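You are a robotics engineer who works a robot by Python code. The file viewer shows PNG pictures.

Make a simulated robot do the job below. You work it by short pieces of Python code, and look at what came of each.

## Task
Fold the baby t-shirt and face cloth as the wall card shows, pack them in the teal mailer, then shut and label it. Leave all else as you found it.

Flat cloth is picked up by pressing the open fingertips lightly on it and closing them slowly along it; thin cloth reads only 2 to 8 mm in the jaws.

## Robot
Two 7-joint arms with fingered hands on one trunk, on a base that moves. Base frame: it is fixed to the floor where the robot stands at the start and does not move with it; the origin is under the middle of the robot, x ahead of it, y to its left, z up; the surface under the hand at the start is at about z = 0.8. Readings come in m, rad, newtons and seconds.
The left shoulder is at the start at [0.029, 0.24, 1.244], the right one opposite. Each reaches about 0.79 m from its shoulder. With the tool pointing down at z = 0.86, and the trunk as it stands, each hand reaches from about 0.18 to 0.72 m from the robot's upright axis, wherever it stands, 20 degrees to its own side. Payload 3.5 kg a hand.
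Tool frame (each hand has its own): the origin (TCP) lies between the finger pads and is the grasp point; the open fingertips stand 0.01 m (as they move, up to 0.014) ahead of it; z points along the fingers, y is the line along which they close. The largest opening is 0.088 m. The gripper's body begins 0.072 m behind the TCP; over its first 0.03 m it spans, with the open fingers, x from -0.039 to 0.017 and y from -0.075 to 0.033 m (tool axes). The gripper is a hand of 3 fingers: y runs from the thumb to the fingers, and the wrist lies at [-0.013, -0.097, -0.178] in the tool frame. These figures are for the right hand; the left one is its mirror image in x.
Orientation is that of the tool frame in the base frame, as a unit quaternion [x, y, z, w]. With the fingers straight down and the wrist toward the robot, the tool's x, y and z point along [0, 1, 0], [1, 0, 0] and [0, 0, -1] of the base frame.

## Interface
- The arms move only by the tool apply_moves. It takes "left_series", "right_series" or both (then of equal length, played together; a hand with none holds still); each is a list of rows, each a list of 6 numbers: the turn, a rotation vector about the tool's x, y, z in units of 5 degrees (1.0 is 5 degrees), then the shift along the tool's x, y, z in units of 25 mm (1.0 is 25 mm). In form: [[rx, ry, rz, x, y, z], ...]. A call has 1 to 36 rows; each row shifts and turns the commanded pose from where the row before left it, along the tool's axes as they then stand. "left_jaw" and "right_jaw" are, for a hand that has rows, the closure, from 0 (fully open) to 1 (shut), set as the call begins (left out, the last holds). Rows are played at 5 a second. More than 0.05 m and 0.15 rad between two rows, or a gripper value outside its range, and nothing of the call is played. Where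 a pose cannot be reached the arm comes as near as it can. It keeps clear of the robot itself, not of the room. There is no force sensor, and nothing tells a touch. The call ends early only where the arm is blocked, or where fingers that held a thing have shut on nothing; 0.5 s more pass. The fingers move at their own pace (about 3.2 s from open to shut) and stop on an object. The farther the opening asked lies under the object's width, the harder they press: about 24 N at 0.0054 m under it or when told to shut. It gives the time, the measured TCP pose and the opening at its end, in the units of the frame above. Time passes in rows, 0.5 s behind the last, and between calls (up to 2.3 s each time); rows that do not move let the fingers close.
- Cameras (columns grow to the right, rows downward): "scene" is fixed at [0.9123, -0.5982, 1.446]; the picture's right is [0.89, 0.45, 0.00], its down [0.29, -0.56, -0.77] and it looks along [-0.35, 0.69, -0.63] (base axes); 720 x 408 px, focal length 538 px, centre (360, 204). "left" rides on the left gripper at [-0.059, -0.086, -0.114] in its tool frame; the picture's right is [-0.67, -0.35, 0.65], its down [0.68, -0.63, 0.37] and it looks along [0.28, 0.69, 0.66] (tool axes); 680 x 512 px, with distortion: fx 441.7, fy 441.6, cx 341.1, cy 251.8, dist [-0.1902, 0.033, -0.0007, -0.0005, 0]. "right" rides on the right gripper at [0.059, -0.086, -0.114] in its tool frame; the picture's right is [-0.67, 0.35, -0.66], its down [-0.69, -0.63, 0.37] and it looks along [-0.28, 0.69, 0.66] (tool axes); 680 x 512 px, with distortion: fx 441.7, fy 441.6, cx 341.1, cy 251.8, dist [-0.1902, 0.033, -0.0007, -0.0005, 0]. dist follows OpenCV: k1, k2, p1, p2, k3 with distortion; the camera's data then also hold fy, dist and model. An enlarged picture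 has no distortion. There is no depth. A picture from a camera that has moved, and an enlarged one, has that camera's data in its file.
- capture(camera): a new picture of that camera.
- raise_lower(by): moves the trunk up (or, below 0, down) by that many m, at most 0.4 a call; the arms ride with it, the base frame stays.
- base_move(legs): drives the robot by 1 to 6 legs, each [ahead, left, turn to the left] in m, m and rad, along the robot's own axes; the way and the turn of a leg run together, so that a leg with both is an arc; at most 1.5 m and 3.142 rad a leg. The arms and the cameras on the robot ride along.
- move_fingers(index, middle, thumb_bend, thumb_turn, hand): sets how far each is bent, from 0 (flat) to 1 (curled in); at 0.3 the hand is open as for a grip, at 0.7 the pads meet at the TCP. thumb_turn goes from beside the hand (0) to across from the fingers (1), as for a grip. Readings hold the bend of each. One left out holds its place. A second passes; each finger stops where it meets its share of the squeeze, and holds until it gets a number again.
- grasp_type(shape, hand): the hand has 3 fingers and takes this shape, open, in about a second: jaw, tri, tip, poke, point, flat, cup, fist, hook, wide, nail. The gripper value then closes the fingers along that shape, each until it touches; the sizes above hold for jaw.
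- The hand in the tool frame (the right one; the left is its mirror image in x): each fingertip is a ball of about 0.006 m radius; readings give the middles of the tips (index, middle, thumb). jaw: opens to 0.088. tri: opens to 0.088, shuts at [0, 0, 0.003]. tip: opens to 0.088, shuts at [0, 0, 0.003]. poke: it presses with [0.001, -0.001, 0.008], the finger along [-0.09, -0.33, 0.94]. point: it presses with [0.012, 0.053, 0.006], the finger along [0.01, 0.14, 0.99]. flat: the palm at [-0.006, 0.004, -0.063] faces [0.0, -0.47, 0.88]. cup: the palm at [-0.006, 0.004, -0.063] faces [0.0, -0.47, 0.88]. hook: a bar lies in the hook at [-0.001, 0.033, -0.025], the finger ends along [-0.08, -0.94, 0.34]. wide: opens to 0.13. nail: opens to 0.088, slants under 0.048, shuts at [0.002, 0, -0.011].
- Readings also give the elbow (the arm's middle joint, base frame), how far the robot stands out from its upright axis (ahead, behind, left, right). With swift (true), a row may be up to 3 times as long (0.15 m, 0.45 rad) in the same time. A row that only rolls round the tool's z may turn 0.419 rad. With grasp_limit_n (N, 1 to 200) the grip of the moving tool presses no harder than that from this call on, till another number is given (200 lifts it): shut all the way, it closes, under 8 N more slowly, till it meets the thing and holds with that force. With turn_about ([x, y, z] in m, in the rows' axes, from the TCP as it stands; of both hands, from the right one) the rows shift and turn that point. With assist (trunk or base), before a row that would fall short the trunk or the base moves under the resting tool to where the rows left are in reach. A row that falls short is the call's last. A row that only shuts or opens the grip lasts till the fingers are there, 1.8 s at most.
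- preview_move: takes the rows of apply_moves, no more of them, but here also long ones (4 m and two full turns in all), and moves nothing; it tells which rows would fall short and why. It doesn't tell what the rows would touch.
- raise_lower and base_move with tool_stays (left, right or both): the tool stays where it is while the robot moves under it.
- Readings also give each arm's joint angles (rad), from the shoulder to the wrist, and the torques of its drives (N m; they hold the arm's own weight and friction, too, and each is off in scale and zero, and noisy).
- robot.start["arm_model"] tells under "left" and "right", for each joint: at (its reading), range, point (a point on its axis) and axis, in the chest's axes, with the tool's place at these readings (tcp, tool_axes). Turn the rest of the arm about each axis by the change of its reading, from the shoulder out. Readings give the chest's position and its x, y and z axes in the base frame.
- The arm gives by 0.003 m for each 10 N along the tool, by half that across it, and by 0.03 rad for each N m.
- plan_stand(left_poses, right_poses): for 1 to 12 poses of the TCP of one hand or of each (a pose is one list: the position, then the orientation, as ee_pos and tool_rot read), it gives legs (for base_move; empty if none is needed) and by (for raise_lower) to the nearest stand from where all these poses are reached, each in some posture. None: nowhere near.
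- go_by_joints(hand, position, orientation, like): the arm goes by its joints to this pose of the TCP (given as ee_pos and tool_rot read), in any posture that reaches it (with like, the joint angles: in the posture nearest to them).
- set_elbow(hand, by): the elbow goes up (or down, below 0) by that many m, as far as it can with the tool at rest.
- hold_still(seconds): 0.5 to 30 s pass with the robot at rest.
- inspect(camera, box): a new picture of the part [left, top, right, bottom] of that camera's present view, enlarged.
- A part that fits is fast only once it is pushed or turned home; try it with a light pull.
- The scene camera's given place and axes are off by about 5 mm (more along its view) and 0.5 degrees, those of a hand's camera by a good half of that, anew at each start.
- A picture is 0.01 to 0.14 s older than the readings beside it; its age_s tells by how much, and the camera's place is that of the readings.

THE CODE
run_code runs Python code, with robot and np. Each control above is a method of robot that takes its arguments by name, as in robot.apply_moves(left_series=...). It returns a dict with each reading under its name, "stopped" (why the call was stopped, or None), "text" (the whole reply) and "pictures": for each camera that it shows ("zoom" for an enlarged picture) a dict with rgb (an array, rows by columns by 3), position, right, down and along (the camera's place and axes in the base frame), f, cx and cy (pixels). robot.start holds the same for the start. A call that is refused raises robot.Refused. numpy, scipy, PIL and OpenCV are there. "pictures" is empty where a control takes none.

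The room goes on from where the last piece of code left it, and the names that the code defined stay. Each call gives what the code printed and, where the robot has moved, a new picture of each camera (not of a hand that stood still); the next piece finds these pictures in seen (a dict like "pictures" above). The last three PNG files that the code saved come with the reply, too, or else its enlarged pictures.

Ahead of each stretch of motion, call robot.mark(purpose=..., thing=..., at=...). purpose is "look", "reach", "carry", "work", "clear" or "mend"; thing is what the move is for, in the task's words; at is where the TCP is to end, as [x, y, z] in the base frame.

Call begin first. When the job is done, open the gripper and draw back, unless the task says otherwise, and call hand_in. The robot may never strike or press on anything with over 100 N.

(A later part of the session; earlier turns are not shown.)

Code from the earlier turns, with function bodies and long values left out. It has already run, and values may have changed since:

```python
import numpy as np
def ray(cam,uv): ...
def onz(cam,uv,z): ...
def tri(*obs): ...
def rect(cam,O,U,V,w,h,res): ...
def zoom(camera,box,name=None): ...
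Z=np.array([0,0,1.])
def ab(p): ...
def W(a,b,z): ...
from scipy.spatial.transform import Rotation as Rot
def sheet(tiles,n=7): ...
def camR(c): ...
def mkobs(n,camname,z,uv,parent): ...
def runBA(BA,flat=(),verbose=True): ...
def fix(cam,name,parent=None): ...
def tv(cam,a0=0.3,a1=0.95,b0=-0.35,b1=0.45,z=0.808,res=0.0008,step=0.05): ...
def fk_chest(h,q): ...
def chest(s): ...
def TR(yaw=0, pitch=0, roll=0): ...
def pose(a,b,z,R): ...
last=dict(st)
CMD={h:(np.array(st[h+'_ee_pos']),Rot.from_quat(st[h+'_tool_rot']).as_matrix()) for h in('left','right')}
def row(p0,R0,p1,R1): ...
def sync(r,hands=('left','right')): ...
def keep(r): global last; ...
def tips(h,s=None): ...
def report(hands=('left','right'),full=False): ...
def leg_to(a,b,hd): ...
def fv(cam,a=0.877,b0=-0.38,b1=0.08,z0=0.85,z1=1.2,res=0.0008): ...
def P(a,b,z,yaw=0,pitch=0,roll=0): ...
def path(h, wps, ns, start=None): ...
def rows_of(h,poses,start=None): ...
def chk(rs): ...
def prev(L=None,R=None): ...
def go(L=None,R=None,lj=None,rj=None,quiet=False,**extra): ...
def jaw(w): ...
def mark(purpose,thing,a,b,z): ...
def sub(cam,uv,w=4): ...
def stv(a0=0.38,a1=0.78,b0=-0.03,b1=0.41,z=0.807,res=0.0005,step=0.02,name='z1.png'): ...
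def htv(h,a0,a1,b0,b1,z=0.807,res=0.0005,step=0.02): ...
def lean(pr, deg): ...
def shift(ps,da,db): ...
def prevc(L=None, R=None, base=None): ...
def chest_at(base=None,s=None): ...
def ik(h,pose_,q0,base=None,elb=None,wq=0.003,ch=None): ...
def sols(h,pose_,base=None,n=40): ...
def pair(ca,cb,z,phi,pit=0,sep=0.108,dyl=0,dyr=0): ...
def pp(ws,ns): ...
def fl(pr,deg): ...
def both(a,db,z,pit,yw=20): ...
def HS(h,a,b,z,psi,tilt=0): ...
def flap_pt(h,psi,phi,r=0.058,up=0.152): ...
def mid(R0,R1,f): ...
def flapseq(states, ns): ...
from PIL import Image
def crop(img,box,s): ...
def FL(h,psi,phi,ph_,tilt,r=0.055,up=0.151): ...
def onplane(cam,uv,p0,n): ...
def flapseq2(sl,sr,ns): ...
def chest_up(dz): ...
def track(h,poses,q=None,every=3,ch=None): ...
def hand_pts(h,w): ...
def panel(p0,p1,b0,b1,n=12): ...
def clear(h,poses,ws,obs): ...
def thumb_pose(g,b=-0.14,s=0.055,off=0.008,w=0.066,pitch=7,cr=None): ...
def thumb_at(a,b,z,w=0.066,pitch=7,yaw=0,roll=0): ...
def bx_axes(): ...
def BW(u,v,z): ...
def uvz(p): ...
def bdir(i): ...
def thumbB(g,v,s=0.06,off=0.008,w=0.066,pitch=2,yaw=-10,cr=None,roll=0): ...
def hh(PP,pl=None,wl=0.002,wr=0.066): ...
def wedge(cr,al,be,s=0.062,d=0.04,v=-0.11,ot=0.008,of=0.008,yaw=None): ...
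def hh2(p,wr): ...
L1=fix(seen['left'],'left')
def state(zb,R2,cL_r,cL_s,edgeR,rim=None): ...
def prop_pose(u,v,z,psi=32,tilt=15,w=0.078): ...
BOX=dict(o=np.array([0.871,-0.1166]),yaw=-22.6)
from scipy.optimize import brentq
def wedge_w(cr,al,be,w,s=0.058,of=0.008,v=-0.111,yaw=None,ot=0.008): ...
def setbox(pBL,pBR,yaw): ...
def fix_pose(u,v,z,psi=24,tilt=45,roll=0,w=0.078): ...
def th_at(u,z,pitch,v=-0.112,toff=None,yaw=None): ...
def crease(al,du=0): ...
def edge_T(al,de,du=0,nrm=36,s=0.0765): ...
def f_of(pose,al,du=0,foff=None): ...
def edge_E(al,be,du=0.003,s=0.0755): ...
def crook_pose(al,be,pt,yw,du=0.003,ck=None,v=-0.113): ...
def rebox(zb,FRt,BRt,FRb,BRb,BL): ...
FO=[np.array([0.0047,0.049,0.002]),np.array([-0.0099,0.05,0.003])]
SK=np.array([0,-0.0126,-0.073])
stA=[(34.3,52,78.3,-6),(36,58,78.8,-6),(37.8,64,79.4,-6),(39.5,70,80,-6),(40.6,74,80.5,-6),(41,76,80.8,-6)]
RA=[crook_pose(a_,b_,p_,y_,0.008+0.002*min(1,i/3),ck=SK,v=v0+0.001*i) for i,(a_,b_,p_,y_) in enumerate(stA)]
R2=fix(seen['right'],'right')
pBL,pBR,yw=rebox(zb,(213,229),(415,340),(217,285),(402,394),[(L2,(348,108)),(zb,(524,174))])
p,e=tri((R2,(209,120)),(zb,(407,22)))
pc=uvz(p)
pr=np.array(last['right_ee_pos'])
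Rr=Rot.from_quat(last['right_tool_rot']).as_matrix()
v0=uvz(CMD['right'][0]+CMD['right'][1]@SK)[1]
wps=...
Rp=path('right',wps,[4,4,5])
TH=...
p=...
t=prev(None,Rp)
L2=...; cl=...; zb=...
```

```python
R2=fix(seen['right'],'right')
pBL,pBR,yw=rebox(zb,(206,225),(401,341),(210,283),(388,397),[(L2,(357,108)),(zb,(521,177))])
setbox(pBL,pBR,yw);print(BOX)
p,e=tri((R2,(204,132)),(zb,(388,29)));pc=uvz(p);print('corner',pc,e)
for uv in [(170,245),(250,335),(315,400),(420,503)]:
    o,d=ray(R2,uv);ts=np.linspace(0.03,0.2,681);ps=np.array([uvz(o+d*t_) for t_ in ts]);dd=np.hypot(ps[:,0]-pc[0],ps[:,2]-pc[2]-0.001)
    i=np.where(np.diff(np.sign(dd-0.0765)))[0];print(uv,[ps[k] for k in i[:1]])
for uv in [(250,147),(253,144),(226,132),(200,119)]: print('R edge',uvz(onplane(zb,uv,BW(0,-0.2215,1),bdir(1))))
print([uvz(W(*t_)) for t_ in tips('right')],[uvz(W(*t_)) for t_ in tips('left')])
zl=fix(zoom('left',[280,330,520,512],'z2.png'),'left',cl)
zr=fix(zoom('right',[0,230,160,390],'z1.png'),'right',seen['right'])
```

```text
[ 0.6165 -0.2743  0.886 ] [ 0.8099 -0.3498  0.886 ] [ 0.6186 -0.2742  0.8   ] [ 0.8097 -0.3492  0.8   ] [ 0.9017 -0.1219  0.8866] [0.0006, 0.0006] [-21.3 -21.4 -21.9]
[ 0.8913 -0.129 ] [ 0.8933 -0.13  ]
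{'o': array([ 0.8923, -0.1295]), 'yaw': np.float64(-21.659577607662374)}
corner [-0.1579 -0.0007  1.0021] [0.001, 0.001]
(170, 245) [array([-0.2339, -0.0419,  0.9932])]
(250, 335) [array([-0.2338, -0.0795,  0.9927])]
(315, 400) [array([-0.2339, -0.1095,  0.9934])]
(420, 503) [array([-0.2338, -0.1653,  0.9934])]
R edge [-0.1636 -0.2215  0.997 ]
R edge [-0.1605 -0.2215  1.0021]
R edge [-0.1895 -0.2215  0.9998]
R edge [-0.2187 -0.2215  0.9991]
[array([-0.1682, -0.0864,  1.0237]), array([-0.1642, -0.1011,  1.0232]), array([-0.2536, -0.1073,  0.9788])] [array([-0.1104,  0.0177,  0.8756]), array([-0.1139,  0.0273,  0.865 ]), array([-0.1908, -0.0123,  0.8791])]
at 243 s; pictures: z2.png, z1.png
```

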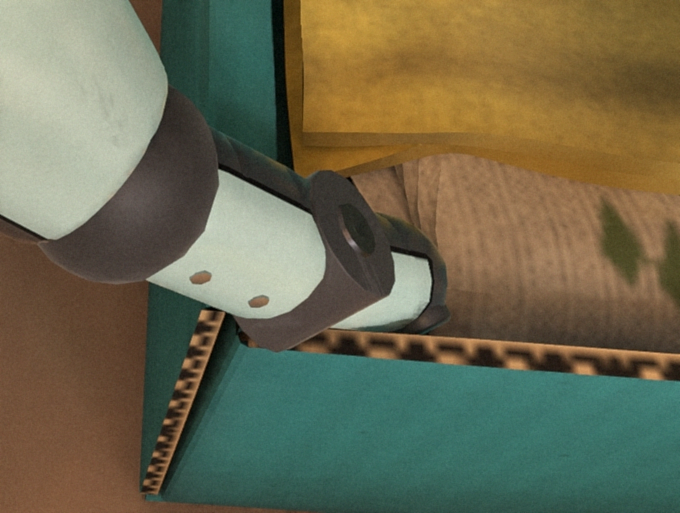

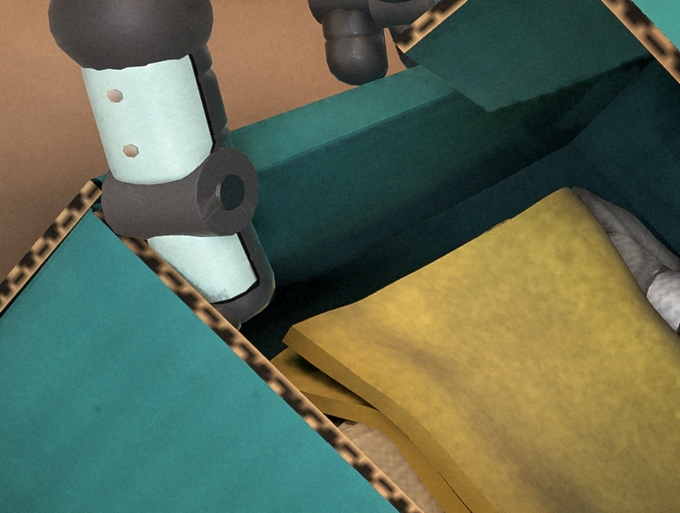

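```python
TOFF=np.array([0.0007,-0.0485,0.001])
LL=0.1945
def face_T(al,be,s,du=0,ot=0.0075):
    d=np.radians(be-al);return crease(al,du)+s*np.array([-np.cos(d),-np.sin(d)])+ot*np.array([-np.sin(d),np.cos(d)])
FO=[np.array([0.0054,0.0495,0.0025]),np.array([-0.0098,0.0504,0.0035])]
print(crease(35.6))
T0=face_T(35.6,41,0.067,ot=0.011)
Ra=path('right',[th_at(-0.247,1.004,15,v=-0.11,yaw=-12),th_at(T0[0],T0[1],3,v=-0.113,yaw=-13)],[3,3])
for p,R in Ra: print(uvz(p+R@TOFF),f_of((p,R),35.6,0,FO))
stA=[(35.6,44,0.0665,2,0),(35.5,51,0.0655,2,0.0005),(35.5,58,0.0645,3,0.001),(35.5,66,0.0635,6,0.002),(35.2,74,0.0625,9,0.003),(34.6,81,0.0615,12,0.004),(34.2,85,0.061,14,0.004)]
Rb=[]
for al,be,s_,pt,du in stA:
    T=face_T(al,be,s_,du);Rb.append(th_at(T[0],T[1]-0.001,pt,v=-0.113,yaw=-13));print(T.round(4),f_of(Rb[-1],al,du,FO))
Rp=Ra+Rb;print(hh(Rp,wl=0.078,wr=0.088))
t=prev(None,Rp)
if 'every row' in t:
    go(None,Rp,quiet=True);report(full=True)
    print([uvz(W(*t_)) for t_ in tips('right')],[uvz(W(*t_)) for t_ in tips('left')])
    zb=fix(zoom('scene',[310,130,580,408],'z1.png'),'scene')
    cl=robot.capture(camera='left')['pictures']['left'];L2=fix(cl,'left');Image.fromarray(cl['rgb']).save('z3.png')
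```

```text
[-0.1581  1.0022]
[-0.2517 -0.1081  0.9855] [(-0.0182, 0.0149), (-0.0147, 0.0168)]
[-0.25   -0.109   0.9966] [(-0.0161, 0.0204), (-0.0127, 0.0221)]
[-0.247 -0.11   1.004] [(-0.0117, 0.0232), (-0.0082, 0.0248)]
[-0.2405 -0.1112  1.0062] [(-0.0016, 0.0234), (0.0017, 0.0248)]
[-0.2316 -0.1123  1.0067] [(0.0107, 0.0234), (0.0139, 0.0246)]
[-0.2259 -0.113   1.0069] [(0.0182, 0.0232), (0.0215, 0.0243)]
[-0.225   0.9999] [(0.0246, 0.0159), (0.0277, 0.017)]
[-0.223   0.9917] [(0.0307, 0.0104), (0.0339, 0.0115)]
[-0.2198  0.9842] [(0.0362, 0.0072), (0.0393, 0.0083)]
[-0.2149  0.9762] [(0.0408, 0.0069), (0.044, 0.0081)]
[-0.2093  0.9678] [(0.046, 0.0074), (0.0492, 0.0086)]
[-0.2039  0.9601] [(0.0505, 0.0088), (0.0537, 0.01)]
[-0.2012  0.9558] [(0.0527, 0.0101), (0.0559, 0.0114)]
[0.093, 0.096, 0.098, 0.096, 0.093, 0.091, 0.085, 0.078, 0.072, 0.066, 0.059, 0.053, 0.05]
{'right_series': (13, (0.01, 0.085))} every row is in reach
right fingertips at the last pose, as now bent (base frame): [[0.776, -0.038, 0.979], [0.777, -0.053, 0.979], [0.68, -0.039, 0.956]]
["right joints allow a turn about the tool's z of: [1.047, -5.411]"]
t 248.0 stopped None
left tcp [ 0.752  -0.0668  0.8778] err [-0.     -0.0012  0.0017] rot err [-0.2  0.1 -0.4] w 0.0751 bend [0.34, 0.35, 0.37, 0.98] elbow [0.4903 0.273  1.117 ]
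   tips [[0.7982, -0.071, 0.8757], [0.7968, -0.0622, 0.8651], [0.7121, -0.071, 0.8796]] tool [[-0.0038, 0.0462, 0.0026], [0.01, 0.0456, 0.0027], [-0.0017, -0.0399, 0.0037]]
   q [1.491, 0.723, -1.649, 1.382, 0.89, -0.223, 2.032] tau [12.47, 3.2, 3.8, -0.09, -0.24, -0.02, -0.21]
right tcp [ 0.7084 -0.1709  0.9703] err [-0.0006  0.0006  0.0028] rot err [-0.3  0.  -0.2] w 0.0778 bend [0.32, 0.3, 0.38, 0.98] elbow [ 0.4564 -0.3939  1.011 ]
   tips [[0.757, -0.1764, 0.9801], [0.7547, -0.1914, 0.9794], [0.6624, -0.1597, 0.9572]] tool [[0.0054, 0.0495, 0.0025], [-0.0098, 0.0504, 0.0035], [0.0007, -0.0491, 0.001]]
   q [1.075, 0.569, -0.716, 1.88, 1.011, -2.19, 1.932] tau [11.91, 4.16, 4.75, 1.12, -0.69, -0.05, 0.14]
base [ 0.1294 -0.0635  0.    ] 10.3705360918679 chest [ 0.149  -0.0616  1.1439] [[0.973, 0.1775, -0.1473], [-0.1794, 0.9838, -0.0001], [0.1449, 0.0265, 0.9891]] [0.68, 0.26, 0.41, 0.4] [-0.221, 0.234]
[array([-0.1085, -0.0934,  0.9801]), array([-0.105 , -0.1083,  0.9794]), array([-0.2025, -0.1129,  0.9572])] [array([-0.1091,  0.0197,  0.8757]), array([-0.1136,  0.0274,  0.8651]), array([-0.189 , -0.0121,  0.8796])]
at 248 s; pictures: scene, right, z1.png, z3.png
```

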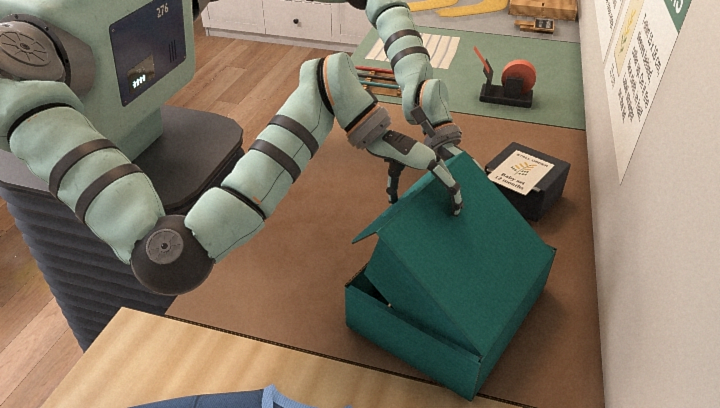

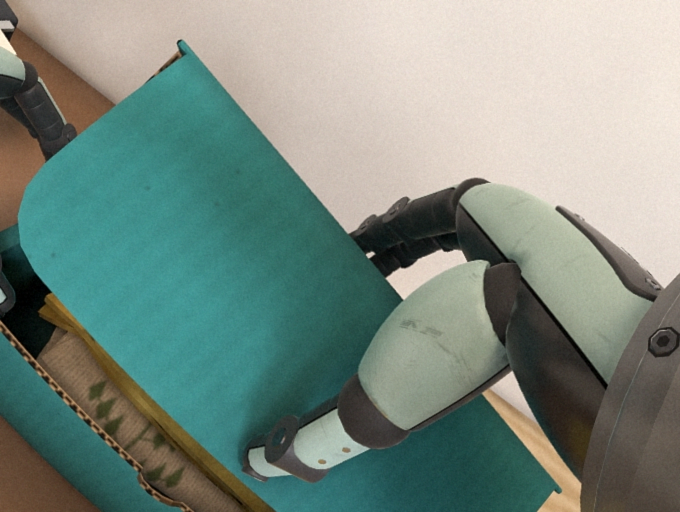

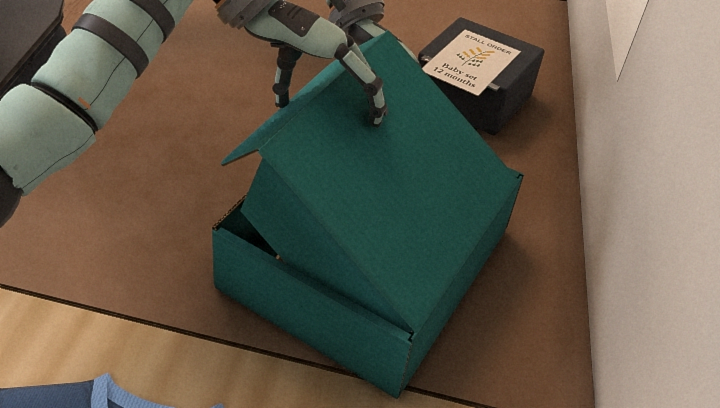

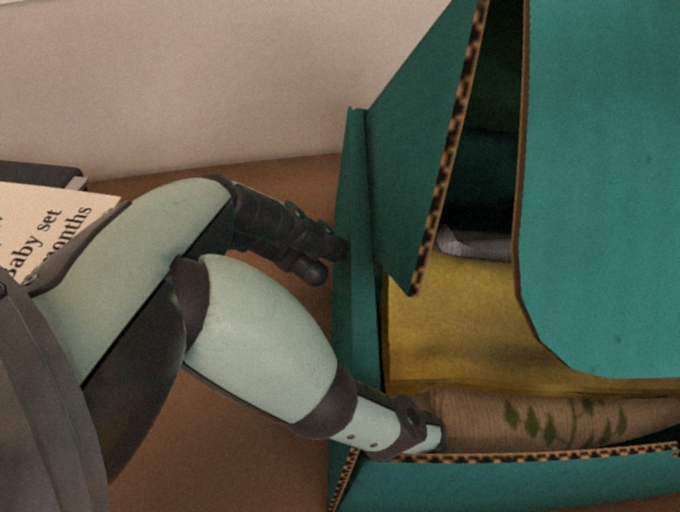

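```python
R2=fix(seen['right'],'right')
pBL,pBR,yw=rebox(zb,(212,229),(411,342),(215,286),(398,397),[(L2,(350,107)),(zb,(523,175))])
setbox(pBL,pBR,yw);print(BOX)
p,e=tri((R2,(181,40)),(zb,(392,33)));pc=uvz(p);print('corner',pc,e)
def edge_from(cam,pts,pc):
    for uv in pts:
        o,d=ray(cam,uv);ts=np.linspace(0.03,0.25,881);ps=np.array([uvz(o+d*t_) for t_ in ts]);dd=np.hypot(ps[:,0]-pc[0],ps[:,2]-pc[2]-0.001)
        i=np.where(np.diff(np.sign(dd-0.0765)))[0];print(uv,[ps[k] for k in i],round(dd.min(),4))
p,e=tri((R2,(33,267)),(L2,(545,347)));print('corner arc pt',uvz(p),e)
for uv in [(259,151),(257,149),(240,157),(222,165)]: print('R edge',uvz(onplane(zb,uv,BW(0,-0.2215,1),bdir(1))))
for uv in [(527,0),(521,150),(517,280)]: print('L edge',uvz(onplane(L2,uv,BW(0,-0.005,1),bdir(1))))
print([uvz(W(*t_)) for t_ in tips('right')],[uvz(W(*t_)) for t_ in tips('left')])
print('front wall',[uvz(onz(L2,uv,0.888)) for uv in [(450,453),(670,444)]],[uvz(onz(R2,uv,0.888)) for uv in [(5,322),(142,474),(190,505)]])
```

```text
[ 0.6235 -0.2775  0.886 ] [ 0.8179 -0.3484  0.886 ] [ 0.6247 -0.2764  0.8   ] [ 0.8182 -0.3467  0.8   ] [ 0.9039 -0.1177  0.8866] [0.0011, 0.0011] [-20.  -20.  -20.5]
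[ 0.8937 -0.1251] [ 0.8957 -0.1267]
{'o': array([ 0.8947, -0.1259]), 'yaw': np.float64(-20.22737086811455)}
corner [-0.1543  0.0007  0.9994] [0.0001, 0.0001]
corner arc pt [-0.1991 -0.023   0.9339] [0.0037, 0.0037]
R edge [-0.1608 -0.2215  0.9973]
R edge [-0.1629 -0.2215  0.9985]
R edge [-0.1806 -0.2215  0.9795]
R edge [-0.2005 -0.2215  0.9587]
L edge [-0.1654 -0.005   0.9935]
L edge [-0.1834 -0.005   0.973 ]
L edge [-0.1998 -0.005   0.9589]
[array([-0.1118, -0.095 ,  0.9801]), array([-0.1087, -0.1099,  0.9794]), array([-0.2063, -0.1121,  0.9572])] [array([-0.1096,  0.0181,  0.8757]), array([-0.114 ,  0.0259,  0.8651]), array([-0.1903, -0.0117,  0.8796])]
front wall [array([-0.2004, -0.016 ,  0.888 ]), array([-0.201 , -0.0961,  0.888 ])] [array([-0.2011, -0.0236,  0.888 ]), array([-0.2042, -0.1031,  0.888 ]), array([-0.2006, -0.1272,  0.888 ])]
at 248 s; pictures: none, as the robot has not moved
```

```python
def two(al,be,s,du,of,v=-0.113,yaw=-13,dz=-0.002):
    T=face_T(al,be,s,du)
    f=lambda pt:min(x[1] for x in f_of(th_at(T[0],T[1],pt,v=v,yaw=yaw),al,du*0.5,FO))-of
    pt=brentq(f,-10,50);return th_at(T[0],T[1]+dz,pt,v=v,yaw=yaw),T,pt
print(face_T(35,81,0.060),uvz(CMD['right'][0]+CMD['right'][1]@TOFF))
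Rp=[]
for al,be,s_,du,of in [(34.5,85,0.060,0.002,0.009),(33.5,91,0.0597,0.0025,0.008),(32.2,97,0.0594,0.003,0.0075),(30.8,102,0.059,0.003,0.0075),(29.3,106,0.0587,0.003,0.0075),(28.3,108,0.0585,0.003,0.0075)]:
    p,T,pt=two(al,be,s_,du,of);Rp.append(p);print(T.round(4),round(pt,1),(p[1].T@(BW(crease(al,0.002)[0],-0.11,crease(al)[1])-p[0])).round(3))
print(hh(Rp,wl=0.078,wr=0.088))
t=prev(None,Rp)
if 'every row' in t:
    go(None,Rp,quiet=True);report(full=True)
    print([uvz(W(*t_)) for t_ in tips('right')],[uvz(W(*t_)) for t_ in tips('left')])
    zb=fix(zoom('scene',[310,130,580,408],'z1.png'),'scene')
    cl=robot.capture(camera='left')['pictures']['left'];L2=fix(cl,'left');Image.fromarray(cl['rgb']).save('z3.png')
```

```text
[-0.2064  0.9626] [-0.205  -0.1122  0.9548]
[-0.2022  0.9576] 10.6 [-0.002  0.003 -0.034]
[-0.1981  0.95  ] 11.2 [-0.001 -0.002 -0.039]
[-0.1937  0.9421] 12.1 [-0.    -0.007 -0.044]
[-0.1902  0.9352] 13.0 [ 0.001 -0.011 -0.047]
[-0.1874  0.9288] 13.8 [ 0.001 -0.015 -0.05 ]
[-0.1861  0.925 ] 14.5 [ 0.002 -0.017 -0.051]
[0.051, 0.046, 0.041, 0.038, 0.036, 0.034]
{'right_series': (6, (0.008, 0.06))} every row is in reach
right fingertips at the last pose, as now bent (base frame): [[0.795, -0.042, 0.948], [0.795, -0.057, 0.948], [0.701, -0.042, 0.925]]
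["right joints allow a turn about the tool's z of: [1.396, -5.411]"]
t 251.9 stopped None
left tcp [ 0.7525 -0.0666  0.878 ] err [ 0.0005 -0.001   0.0019] rot err [-0.4  0.1 -0.4] w 0.0756 bend [0.35, 0.35, 0.37, 0.98] elbow [0.4905 0.274  1.116 ]
   tips [[0.7967, -0.0714, 0.8767], [0.7973, -0.0618, 0.8654], [0.7127, -0.071, 0.8797]] tool [[-0.0048, 0.0441, 0.0028], [0.01, 0.0456, 0.0027], [-0.0017, -0.0399, 0.0037]]
   q [1.484, 0.723, -1.641, 1.382, 0.887, -0.23, 2.035] tau [13.17, 2.19, 3.7, -0.08, -0.18, 0.17, -0.28]
right tcp [ 0.7256 -0.1779  0.9402] err [-0.0008  0.0008  0.0041] rot err [-0.4  0.1 -0.1] w 0.0758 bend [0.31, 0.3, 0.38, 0.97] elbow [ 0.451 -0.401  1.005]
   tips [[0.7739, -0.1838, 0.951], [0.7709, -0.1979, 0.9508], [0.6808, -0.1659, 0.9276]] tool [[0.005, 0.0495, 0.002], [-0.0094, 0.0497, 0.0022], [0.0017, -0.048, 0.0003]]
   q [1.047, 0.586, -0.763, 1.806, 0.881, -2.009, 1.855] tau [10.14, 4.61, 4.15, 0.27, -0.28, -0.05, 0.06]
base [ 0.1294 -0.0635  0.    ] 10.3705360918679 chest [ 0.1488 -0.0614  1.144 ] [[0.9731, 0.1775, -0.1471], [-0.1795, 0.9838, -0.0003], [0.1446, 0.0267, 0.9891]] [0.68, 0.26, 0.41, 0.41] [-0.221, 0.234]
[array([-0.0934, -0.0961,  0.951 ]), array([-0.0913, -0.1104,  0.9508]), array([-0.1869, -0.1115,  0.9276])] [array([-0.1108,  0.0172,  0.8767]), array([-0.1136,  0.0265,  0.8654]), array([-0.1898, -0.0114,  0.8797])]
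at 252 s; pictures: scene, right, left, z1.png, z3.png
```

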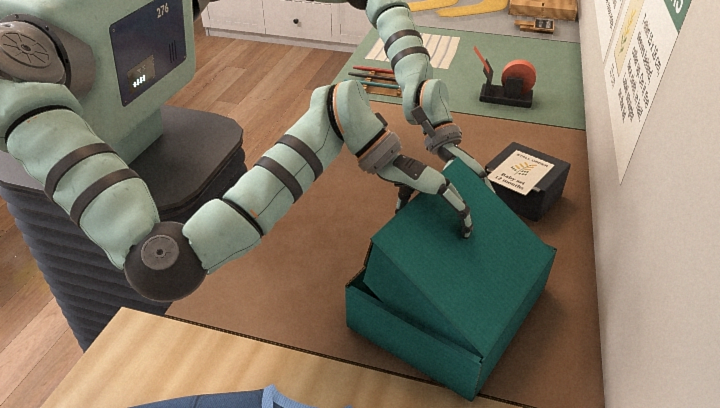

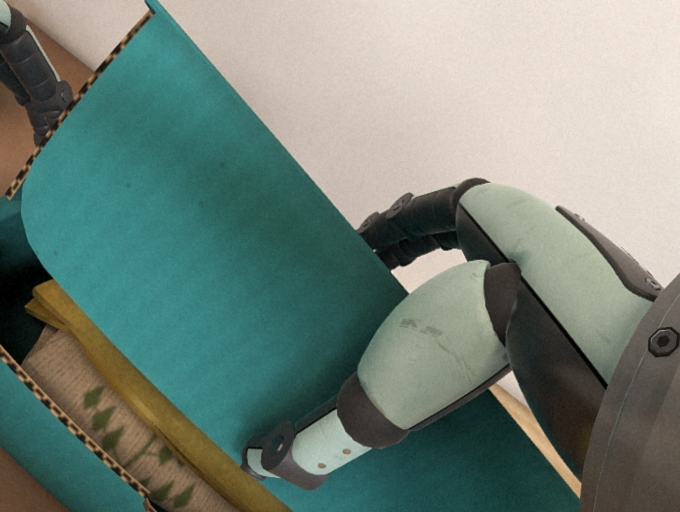

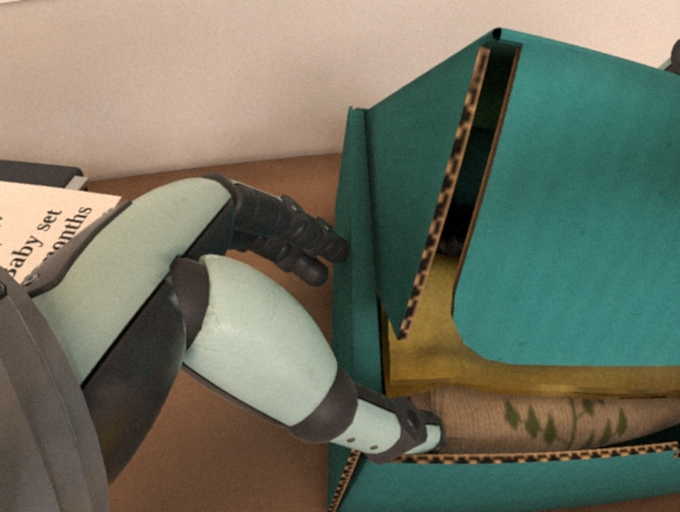

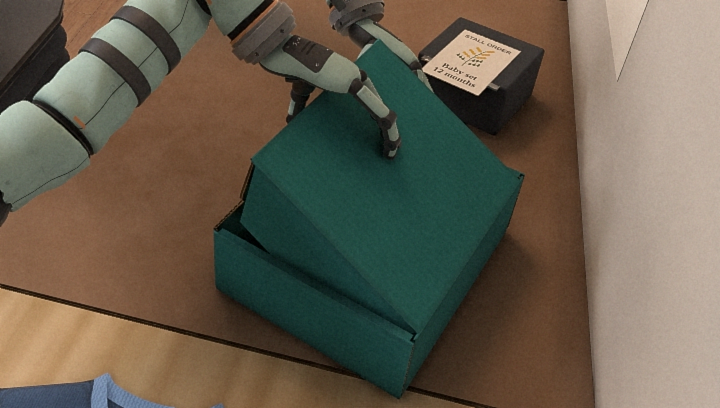

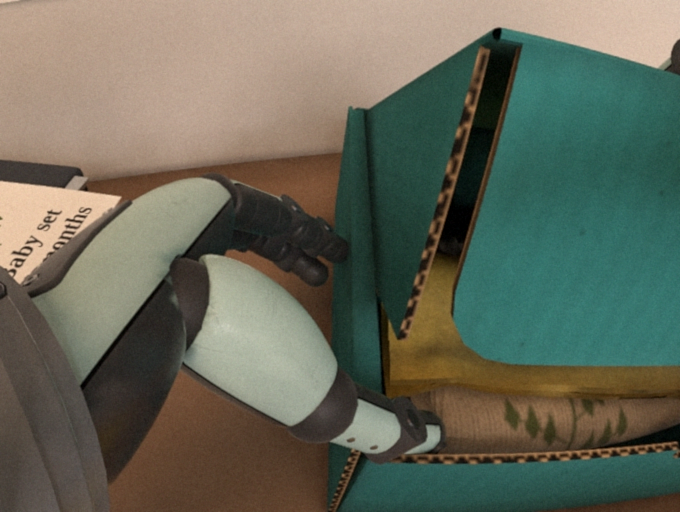

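```python
R2=fix(seen['right'],'right')
pBL,pBR,yw=rebox(zb,(214,231),(414,342),(217,287),(401,398),[(L2,(350,107)),(zb,(524,175))])
setbox(pBL,pBR,yw);print(BOX)
p,e=tri((L2,(497,29)),(zb,(381,41)));pc=uvz(p);print('corner',pc,e)
p,e=tri((R2,(8,198)),(L2,(402,339)));print('side flap corner',uvz(p),e)
# flap edge line: intersection of two view planes
def plane_of(cam,u1,u2):
    o,d1=ray(cam,u1);_,d2=ray(cam,u2);return o,np.cross(d1,d2)
o,n=plane_of(L2,(500,362),(675,365))
for uv in [(75,303),(160,398),(240,475)]: print('edge',uvz(onplane(R2,uv,o,n)))
edge_from(R2,[(75,303),(160,398),(240,475)],pc);edge_from(L2,[(500,362),(675,365)],pc)
o,n=plane_of(L2,(450,453),(670,444))
for uv in [(8,350),(75,425),(143,490)]: print('front wall',uvz(onplane(R2,uv,o,n)),uvz(onz(R2,uv,0.888)))
for uv in [(521,45),(490,170),(455,300)]: print('L edge',uvz(onplane(L2,uv,BW(0,-0.005,1),bdir(1))))
print([uvz(W(*t_)) for t_ in tips('right')],[uvz(W(*t_)) for t_ in tips('left')])
```

```text
[ 0.626  -0.2793  0.886 ] [ 0.8202 -0.3477  0.886 ] [ 0.627 -0.277  0.8  ] [ 0.8209 -0.3469  0.8   ] [ 0.9048 -0.1174  0.8863] [0.0009, 0.0009] [-19.4 -19.8 -20.2]
[ 0.8946 -0.1249] [ 0.8968 -0.1255]
{'o': array([ 0.8957, -0.1252]), 'yaw': np.float64(-19.883855639939853)}
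corner [-0.1646 -0.0014  0.9869] [0.0002, 0.0002]
side flap corner [-0.1751  0.0001  0.9049] [0.0008, 0.0008]
edge [-0.523  -0.1218  1.4274]
edge [-0.3291 -0.0449  1.132 ]
edge [-0.3123 -0.0272  1.1066]
(75, 303) [array([-0.2409, -0.0554,  0.9946]), array([-0.1893, -0.0432,  0.9155])] 0.0602
(160, 398) [array([-0.2409, -0.0674,  0.9938]), array([-0.1915, -0.0799,  0.9163])] 0.0611
(240, 475) [array([-0.241 , -0.0788,  0.9936]), array([-0.1926, -0.1138,  0.9168])] 0.0616
(500, 362) [array([-0.1867, -0.0229,  0.9147])] 0.0584
(675, 365) [array([-0.187 , -0.0827,  0.9148])] 0.0586
front wall [-0.1943 -0.0354  0.8711] [-0.2018 -0.0381  0.888 ]
front wall [-0.1873 -0.0712  0.8519] [-0.2029 -0.0692  0.888 ]
front wall [-0.184  -0.1113  0.8424] [-0.2035 -0.0993  0.888 ]
L edge [-0.1685 -0.005   0.986 ]
L edge [-0.1744 -0.005   0.9629]
L edge [-0.1832 -0.005   0.9338]
[array([-0.0946, -0.0965,  0.951 ]), array([-0.0926, -0.1108,  0.9508]), array([-0.1882, -0.1114,  0.9276])] [array([-0.1114,  0.0169,  0.8767]), array([-0.1141,  0.0262,  0.8654]), array([-0.1905, -0.0113,  0.8797])]
at 252 s; pictures: none, as the robot has not moved
```

```python
def about(pose,pt,deg):
    Q=Rot.from_rotvec(-bdir(1)*np.radians(deg)).as_matrix()   # deg>0: front of the lid goes down (pitch up)
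    return (pt+Q@(pose[0]-pt),Q@pose[1])
p0=CMD['right'];Hp=BW(0,0,0.889);Fp=p0[0]+p0[1]@((FO[0]+FO[1])/2)
Rp=[]
for f,g in [(0.12,0.3),(0.32,0.65),(0.55,1),(0.77,1),(0.93,1),(1,1)]:
    q=about(p0,Fp,-2.6*g);q=(q[0]+g*(bdir(0)*0.0022-bdir(1)*0.003),q[1]);q=about(q,Hp,10.8*f);Rp.append(q)
    print(uvz(q[0]+q[1]@TOFF),uvz(q[0]+q[1]@FO[0]),round(np.degrees(np.arcsin(q[1][2,1])),1))
print(hh(Rp,wl=0.078,wr=0.088))
t=prev(None,Rp)
if 'every row' in t:
    mark('work','teal mailer lid',*ab(Rp[-1][0]))
    go(None,Rp,quiet=True);report(full=True)
    print([uvz(W(*t_)) for t_ in tips('right')],[uvz(W(*t_)) for t_ in tips('left')])
    zb=fix(zoom('scene',[310,130,580,408],'z1.png'),'scene')
    cl=robot.capture(camera='left')['pictures']['left'];L2=fix(cl,'left');Image.fromarray(cl['rgb']).save('z3.png')
```

```text
[-0.1878 -0.1138  0.9201] [-0.094  -0.0977  0.9439] 15.0
[-0.1885 -0.1148  0.9145] [-0.0952 -0.0987  0.9404] 16.2
[-0.1891 -0.1159  0.9079] [-0.0966 -0.0998  0.9363] 17.8
[-0.1898 -0.1159  0.9   ] [-0.0985 -0.0998  0.9323] 20.1
[-0.19   -0.1159  0.8943] [-0.0998 -0.0998  0.9293] 21.8
[-0.1901 -0.1159  0.8918] [-0.1003 -0.0998  0.928 ] 22.6
[0.035, 0.035, 0.036, 0.037, 0.038, 0.039]
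{'right_series': (6, (0.006, 0.041))} every row is in reach
right fingertips at the last pose, as now bent (base frame): [[0.783, -0.043, 0.926], [0.789, -0.059, 0.929], [0.698, -0.045, 0.894]]
["right joints allow a turn about the tool's z of: [1.396, -5.411]"]
t 255.9 stopped None
left tcp [ 0.7521 -0.0669  0.878 ] err [ 0.0001 -0.0012  0.0019] rot err [-0.2  0.1 -0.4] w 0.0734 bend [0.35, 0.35, 0.39, 0.98] elbow [0.4903 0.273  1.117 ]
   tips [[0.7962, -0.0718, 0.8767], [0.7969, -0.0622, 0.8653], [0.7128, -0.0698, 0.8793]] tool [[-0.0048, 0.0441, 0.0028], [0.01, 0.0456, 0.0027], [-0.0005, -0.0393, 0.003]]
   q [1.491, 0.721, -1.649, 1.382, 0.892, -0.223, 2.032] tau [12.36, 3.46, 3.01, -0.29, -0.16, -0.12, -0.27]
right tcp [ 0.7203 -0.1778  0.9154] err [-0.0004  0.0021  0.004 ] rot err [-0.7  0.2 -0.2] w 0.0763 bend [0.37, 0.3, 0.38, 0.97] elbow [ 0.4376 -0.4077  0.988 ]
   tips [[0.7613, -0.1814, 0.9279], [0.7649, -0.1977, 0.9322], [0.6788, -0.1678, 0.8956]] tool [[0.0053, 0.0424, 0.0045], [-0.0098, 0.0505, 0.0036], [0.0008, -0.0471, 0.0013]]
   q [0.981, 0.597, -0.871, 1.854, 0.632, -1.927, 1.906] tau [9.11, 5.83, 4.27, 0.5, -0.25, -0.6, -0.07]
base [ 0.1294 -0.0634  0.    ] 10.3705360918679 chest [ 0.1491 -0.061   1.1439] [[0.973, 0.1774, -0.1475], [-0.1795, 0.9838, -0.0006], [0.145, 0.0271, 0.9891]] [0.68, 0.26, 0.41, 0.41] [-0.221, 0.234]
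[array([-0.1073, -0.0986,  0.9279]), array([-0.0984, -0.1127,  0.9322]), array([-0.1895, -0.1138,  0.8956])] [array([-0.1117,  0.0164,  0.8767]), array([-0.1144,  0.0256,  0.8653]), array([-0.1908, -0.0101,  0.8793])]
at 256 s; pictures: scene, right, z1.png, z3.png
```

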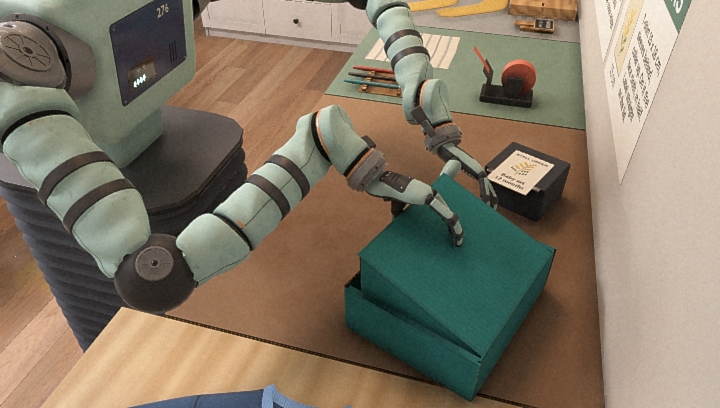

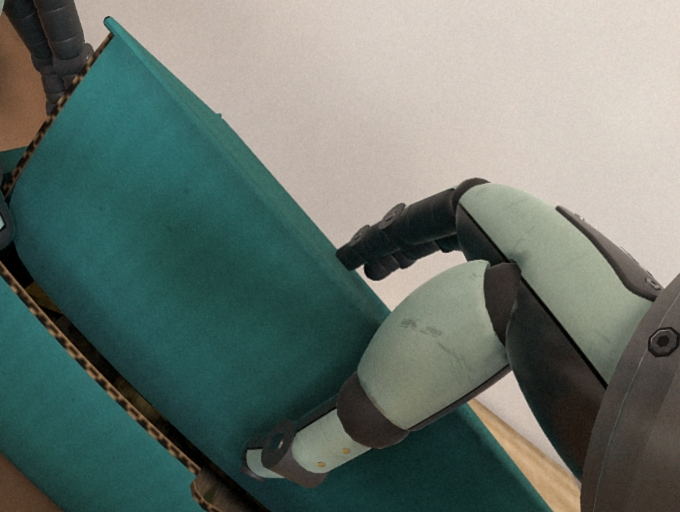

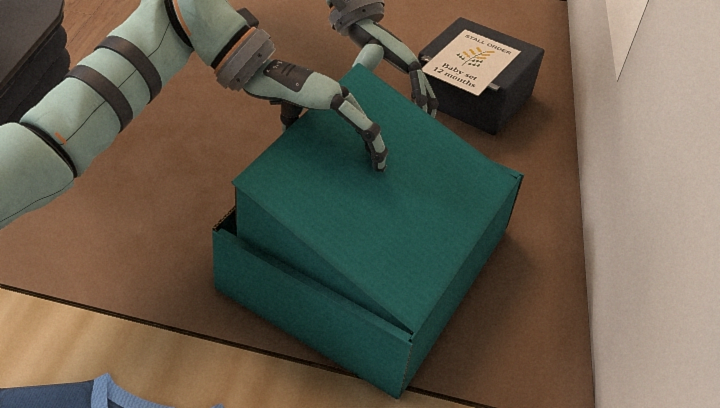

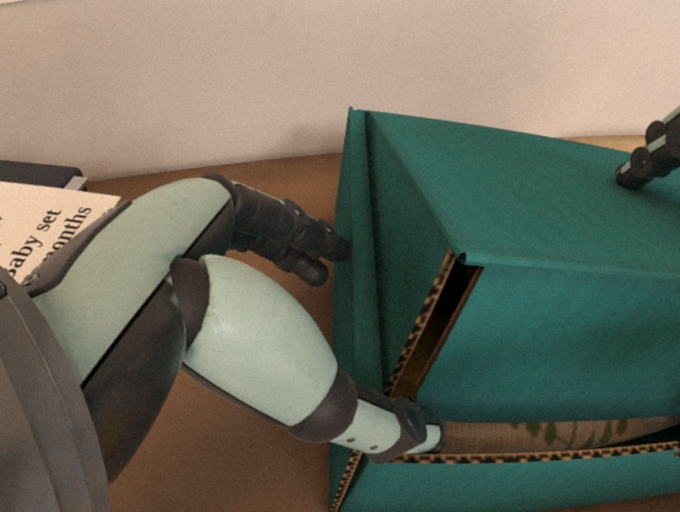

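```python
R2=fix(seen['right'],'right')
p,e=tri((L2,(461,256)),(R2,(107,18)),(zb,(359,65)));pc=uvz(p);print('corner',pc,e)
edge_from(R2,[(60,305),(140,385),(215,460)],pc);edge_from(L2,[(480,421),(670,416)],pc)
print('front wall',[uvz(onz(L2,uv,0.888)) for uv in [(450,453),(670,444)]],[uvz(onz(R2,uv,0.888)) for uv in [(8,268),(110,380),(198,467)]])
zr=fix(zoom('right',[0,170,260,512],'z1.png'),'right',seen['right'])
zl=fix(zoom('left',[330,340,560,512],'z2.png'),'left',cl)
```

```text
corner [-0.1854 -0.0015  0.948 ] [0.0009, 0.0007, 0.0007]
(60, 305) [array([-0.261 , -0.0575,  0.9617]), array([-0.1859, -0.0404,  0.8726])] 0.0495
(140, 385) [array([-0.261 , -0.0656,  0.962 ]), array([-0.1846, -0.0758,  0.8726])] 0.049
(215, 460) [array([-0.2609, -0.0738,  0.9616]), array([-0.1859, -0.1107,  0.8726])] 0.0496
(480, 421) [array([-0.1839, -0.0342,  0.8726])] 0.0311
(670, 416) [array([-0.1847, -0.1186,  0.8726])] 0.0314
front wall [array([-0.2012, -0.0159,  0.888 ]), array([-0.2022, -0.0962,  0.888 ])] [array([-0.204 , -0.0275,  0.888 ]), array([-0.2039, -0.0672,  0.888 ]), array([-0.2048, -0.1008,  0.888 ])]
at 259 s; pictures: z1.png, z2.png
```

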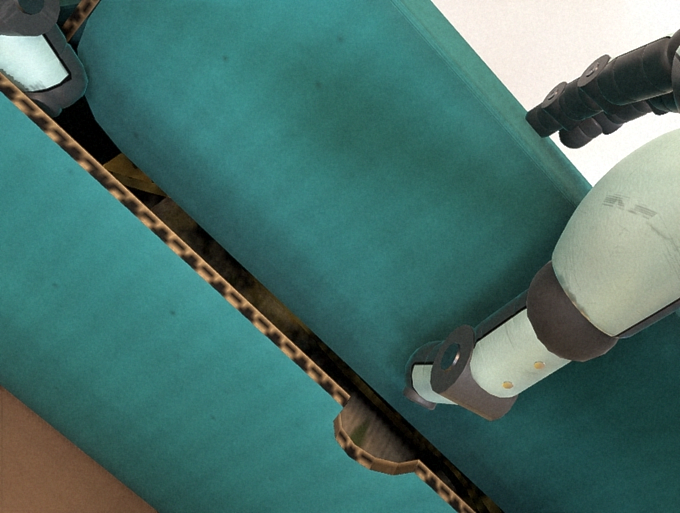

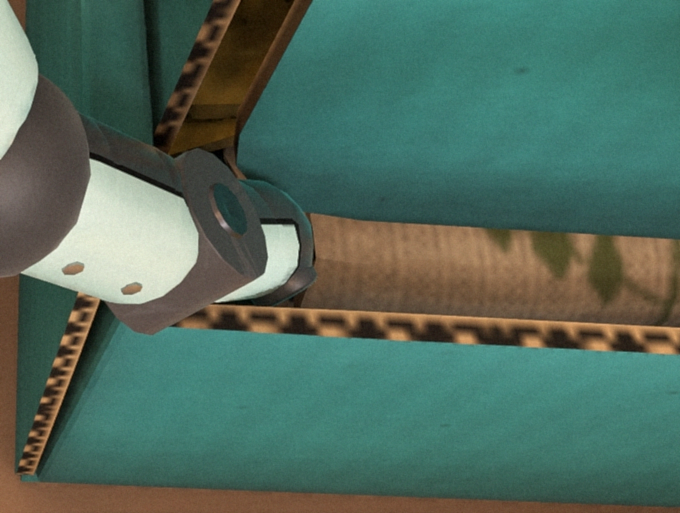

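```python
zs=fix(zoom('scene',[478,132,578,228],'z1.png'),'scene')
zl=fix(zoom('left',[0,150,170,300],'z2.png'),'left',cl)
L1_=L1
for nm,uv in [('BL',(370,366)),('BR',(457,363))]: print(nm,'old left pic',uv)
Image.fromarray(L1['rgb']).crop((330,230,490,390)).resize((800,800),Image.BICUBIC).save('z3.png')
```

```text
BL old left pic (370, 366)
BR old left pic (457, 363)
at 261 s; pictures: z1.png, z2.png, z3.png
```

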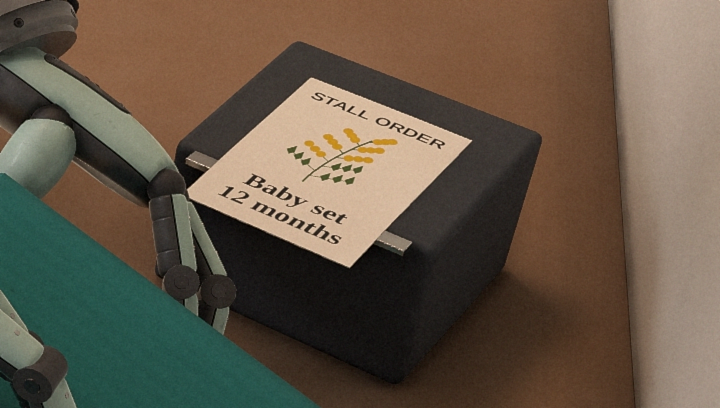

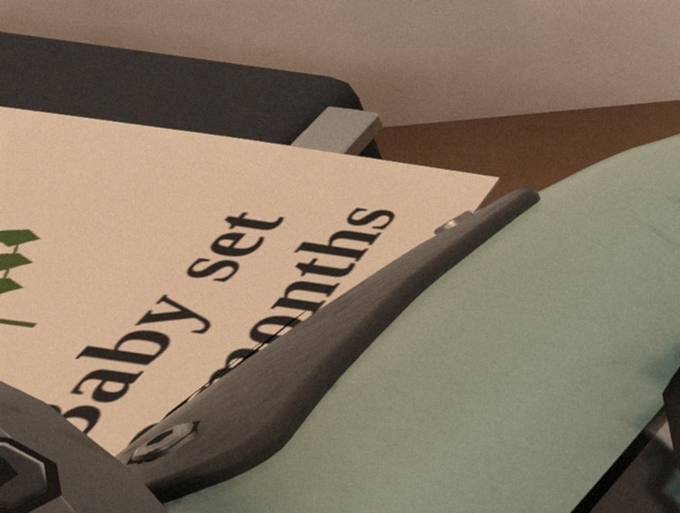

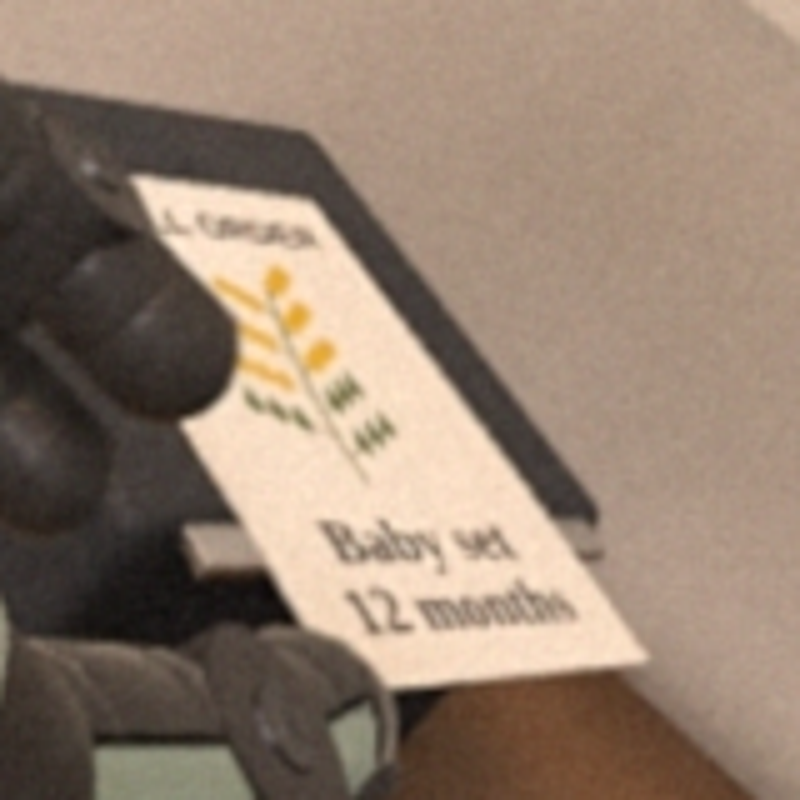

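```python
o1=lambda x,y:(330+x/5-0.5,230+y/5-0.5)
for nm,obs in dict(BR=[(zs,(349,267)),(zl,(499,178)),(L1,o1(651,660))],TR=[(zs,(472,140)),(L1,o1(312,198))],TL=[(zs,(311,77)),(L1,o1(130,174))],barR=[(zs,(412,244)),(zl,(378,112))],barL=[(zs,(186,158)),(L1,o1(195,560))]).items():
    p,e=tri(*obs);print(nm,ab(p),e)
for z in(0.874,0.876,0.878): print(z,[ab(onz(zs,uv,z)) for uv in [(184,195),(349,267),(472,140),(311,77)]])
print('disp',[ab(onz(zs,uv,0.8)) for uv in [(397,384),(500,272)]],[ab(onz(zs,uv,0.874)) for uv in [(178,150),(298,41),(542,137),(415,262)]])
```

```text
BR [0.8534 0.0155 0.8765] [0.0001, 0.0003, 0.0002]
TR [0.8991 0.1202 0.8772] [0.0002, 0.0002]
TL [0.8285 0.1306 0.8899] [0.0006, 0.0006]
barR [0.876  0.0345 0.877 ] [0.0018, 0.0018]
barL [0.7825 0.0744 0.8749] [0.0001, 0.0001]
0.874 [array([0.7846, 0.0488, 0.874 ]), array([0.8536, 0.0187, 0.874 ]), array([0.8997, 0.1247, 0.874 ]), array([0.8295, 0.1549, 0.874 ])]
0.876 [array([0.7846, 0.046 , 0.876 ]), array([0.8534, 0.016 , 0.876 ]), array([0.8993, 0.1216, 0.876 ]), array([0.8294, 0.1517, 0.876 ])]
0.878 [array([0.7847, 0.0432, 0.878 ]), array([0.8532, 0.0133, 0.878 ]), array([0.8989, 0.1185, 0.878 ]), array([0.8292, 0.1485, 0.878 ])]
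disp [array([0.8865, 0.0419, 0.8   ]), array([0.9281, 0.1345, 0.8   ])] [array([0.7786, 0.0809, 0.874 ]), array([0.8218, 0.1836, 0.874 ]), array([0.9287, 0.1357, 0.874 ]), array([0.879 , 0.0296, 0.874 ])]
at 261 s; pictures: none, as the robot has not moved
```

```python
LBL=np.array([0.7846,0.0455]);LU=np.array([0.396,0.918]);LR=np.array([0.918,-0.396]);LZ=0.8765
PG=LBL+0.0135*LU+0.019*LR;YG,PTG=-10,63
Rg=TR(YG,PTG);fwd=np.array([np.cos(np.radians(YG)),np.sin(np.radians(YG))])
pl,Rl=CMD['left']
preL=(W(*(PG-0.075*fwd),0.885),Rg)
Lp=path('left',[(pl+bdir(0)*0.003+bdir(1)*0.020+Z*0.022,Rl),(W(0.728,0.005,0.935),mid(Rl,Rg,0.45)),preL],[3,6,7])
p0=CMD['right'];Fp=p0[0]+p0[1]@FO[1];Hp=BW(0,0,0.889)
Rp=[p0]*3
al0=17.8
for f,g in [(0.03,0.06),(0.1,0.16),(0.2,0.29),(0.33,0.43),(0.48,0.57),(0.63,0.7),(0.77,0.82),(0.88,0.91),(0.96,0.98),(1,1)]:
    q=about(p0,Fp,-(22.6+al0-1.0)*g);q=about(q,Hp,al0*f);Rp.append(q)
    T=uvz(q[0]+q[1]@TOFF);a_=np.radians(al0*(1-f));rel=T[[0,2]]-[0,0.889]
    print(T,uvz(q[0]+q[1]@FO[1]),round(np.degrees(np.arcsin(q[1][2,1])),1),'thumb along %.4f n %.4f'%(rel@[-np.cos(a_),np.sin(a_)],rel@[np.sin(a_),np.cos(a_)]))
Rp+=[Rp[-1]]*3
lab=np.array([W(*(LBL+0.115*j*LU+0.075*i*LR),LZ) for i in np.linspace(0,1,10) for j in np.linspace(0,1,14)]+[W(*(LBL+j*LU-0.018*LR),z) for j in np.linspace(0.026,0.14,12) for z in np.linspace(0.8,0.875,8)])
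boxp=np.array([BW(u,0.0105,z) for u in np.linspace(-0.203,0.007,30) for z in np.linspace(0.8,0.886,10)]+[BW(-0.203,v,z) for v in np.linspace(-0.23,0.01,30) for z in np.linspace(0.8,0.886,10)])
print(min(clear('left',Lp,[0.078]*len(Lp),lab)),clear('left',Lp,[0.078]*len(Lp),boxp))
print([hh([r],pl=l,wl=0.078,wr=0.088)[0] for l,r in zip(Lp,Rp)])
q=track('left',Lp,every=4)
t=prev(Lp,Rp)
```

```text
[-0.1915 -0.1159  0.8939] [-0.0976 -0.1147  0.9267] 20.8 thumb along 0.1843 n -0.0522
[-0.1938 -0.1159  0.8962] [-0.0984 -0.1147  0.9246] 18.1 thumb along 0.1883 n -0.0466
[-0.1963 -0.1159  0.8987] [-0.0995 -0.1147  0.9215] 14.8 thumb along 0.1927 n -0.0389
[-0.1987 -0.1159  0.9001] [-0.1007 -0.1147  0.9175] 11.6 thumb along 0.1967 n -0.0302
[-0.2006 -0.1159  0.9003] [-0.1019 -0.1147  0.9128] 8.8 thumb along 0.1998 n -0.0211
[-0.2021 -0.1159  0.8997] [-0.1029 -0.1147  0.908 ] 6.3 thumb along 0.2020 n -0.0126
[-0.203  -0.1159  0.8991] [-0.1037 -0.1147  0.9035] 4.1 thumb along 0.2032 n -0.0044
[-0.2036 -0.1159  0.8983] [-0.1041 -0.1147  0.9   ] 2.5 thumb along 0.2038 n 0.0017
[-0.2038 -0.1159  0.898 ] [-0.1043 -0.1147  0.8974] 1.2 thumb along 0.2039 n 0.0065
[-0.2039 -0.1159  0.8969] [-0.1044 -0.1147  0.8961] 1.1 thumb along 0.2039 n 0.0079
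(0.04, 7) [(0.001, 0), (0.003, 0), (0.008, 0), (0.015, 0), (0.022, 0), (0.03, 0), (0.038, 0), (0.046, 0), (0.052, 0), (0.056, 0), (0.063, 0), (0.073, 0), (0.084, 0), (0.093, 0), (0.101, 0), (0.106, 0)]
[0.046, 0.055, 0.064, 0.065, 0.059, 0.051, 0.047, 0.048, 0.052, 0.059, 0.071, 0.087, 0.104, 0.123, 0.139, 0.148]
left 3 [ 0.759 -0.04   0.905] q [ 1.57  0.8  -1.73  1.42  0.92 -0.17  2.02] e 0.000 0.00 elbow [0.489 0.287 1.146] wrist [0.666 0.102 1.017]
left 7 [ 0.73  -0.004  0.933] q [ 1.27  0.95 -1.34  1.84  0.35 -0.82  2.3 ] e 0.000 0.00 elbow [0.451 0.346 1.095] wrist [0.583 0.101 1.026]
left 11 [0.73  0.035 0.917] q [ 1.08  0.91 -1.32  1.88 -0.17 -1.15  2.38] e 0.000 0.00 elbow [0.429 0.352 1.045] wrist [0.544 0.102 0.962]
left 15 [0.734 0.063 0.885] q [ 0.97  0.82 -1.4   1.7  -0.58 -1.35  2.49] e 0.000 0.00 elbow [0.416 0.34  1.005] wrist [0.536 0.111 0.879]
{'left_series': (16, (0.015, 0.136)), 'right_series': (16, (0.003, 0.058))} every row is in reach
left fingertips at the last pose, as now bent (base frame): [[0.734, 0.189, 0.925], [0.734, 0.204, 0.925], [0.696, 0.193, 0.85]]
right fingertips at the last pose, as now bent (base frame): [[0.773, -0.042, 0.898], [0.781, -0.057, 0.898], [0.684, -0.043, 0.899]]
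at 263 s; pictures: scene
```

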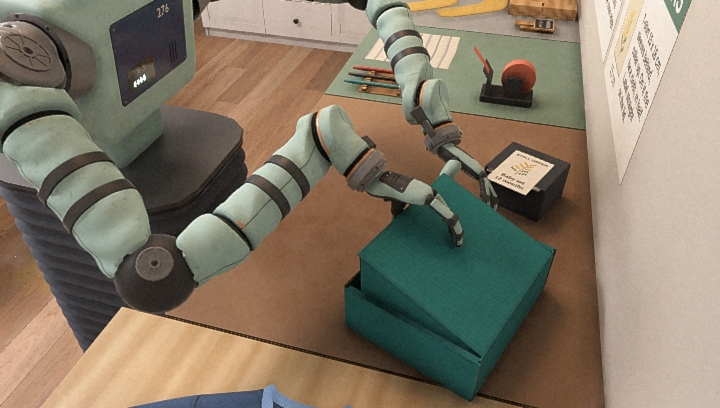

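```python
mark('work','teal mailer lid',*ab(Rp[-1][0]))
go(Lp,Rp,quiet=True);report(full=True)
print([uvz(W(*t_)) for t_ in tips('right')])
zb=fix(zoom('scene',[320,180,580,408],'z1.png'),'scene')
```

```text
["left joints allow a turn about the tool's z of: [2.618, -2.094]", "right joints allow a turn about the tool's z of: [0.698, -2.618]"]
t 267.2 stopped None
left tcp [0.734  0.0627 0.8862] err [ 0.0005 -0.0007  0.0012] rot err [0.1 0.  0.1] w 0.0787 bend [0.35, 0.35, 0.33, 0.98] elbow [0.4104 0.3415 1.    ]
   tips [[0.7565, 0.0534, 0.9247], [0.7585, 0.0684, 0.9256], [0.7154, 0.0659, 0.8435]] tool [[-0.0052, 0.0451, 0.0036], [0.01, 0.0456, 0.0027], [-0.0002, -0.0466, 0.0027]]
   q [0.941, 0.82, -1.351, 1.719, -0.597, -1.318, 2.449] tau [11.04, 4.22, 5.26, 1.66, -0.43, -0.41, 0.09]
right tcp [ 0.7118 -0.1763  0.9015] err [0.0002 0.0003 0.0027] rot err [-0.4  0.1 -0.1] w 0.0797 bend [0.37, 0.3, 0.35, 0.98] elbow [ 0.4478 -0.3963  0.996 ]
   tips [[0.7527, -0.1815, 0.8995], [0.7593, -0.1962, 0.8998], [0.6633, -0.1644, 0.8993]] tool [[0.0041, 0.041, 0.0033], [-0.0087, 0.0507, 0.0029], [0.0006, -0.05, 0.0008]]
   q [1.021, 0.559, -0.712, 1.717, 1.072, -2.018, 1.822] tau [11.7, 3.13, 4.33, 1.71, -0.01, 0.06, 0.07]
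base [ 0.1294 -0.0635  0.    ] 10.3705360918679 chest [ 0.1493 -0.0614  1.1437] [[0.973, 0.1774, -0.1478], [-0.1794, 0.9838, -0.0004], [0.1453, 0.0269, 0.989]] [0.64, 0.26, 0.47, 0.41] [-0.221, 0.234]
[array([-0.1153, -0.1016,  0.8995]), array([-0.1041, -0.1132,  0.8998]), array([-0.2053, -0.1159,  0.8993])]
at 267 s; pictures: scene, right, left, z1.png
```

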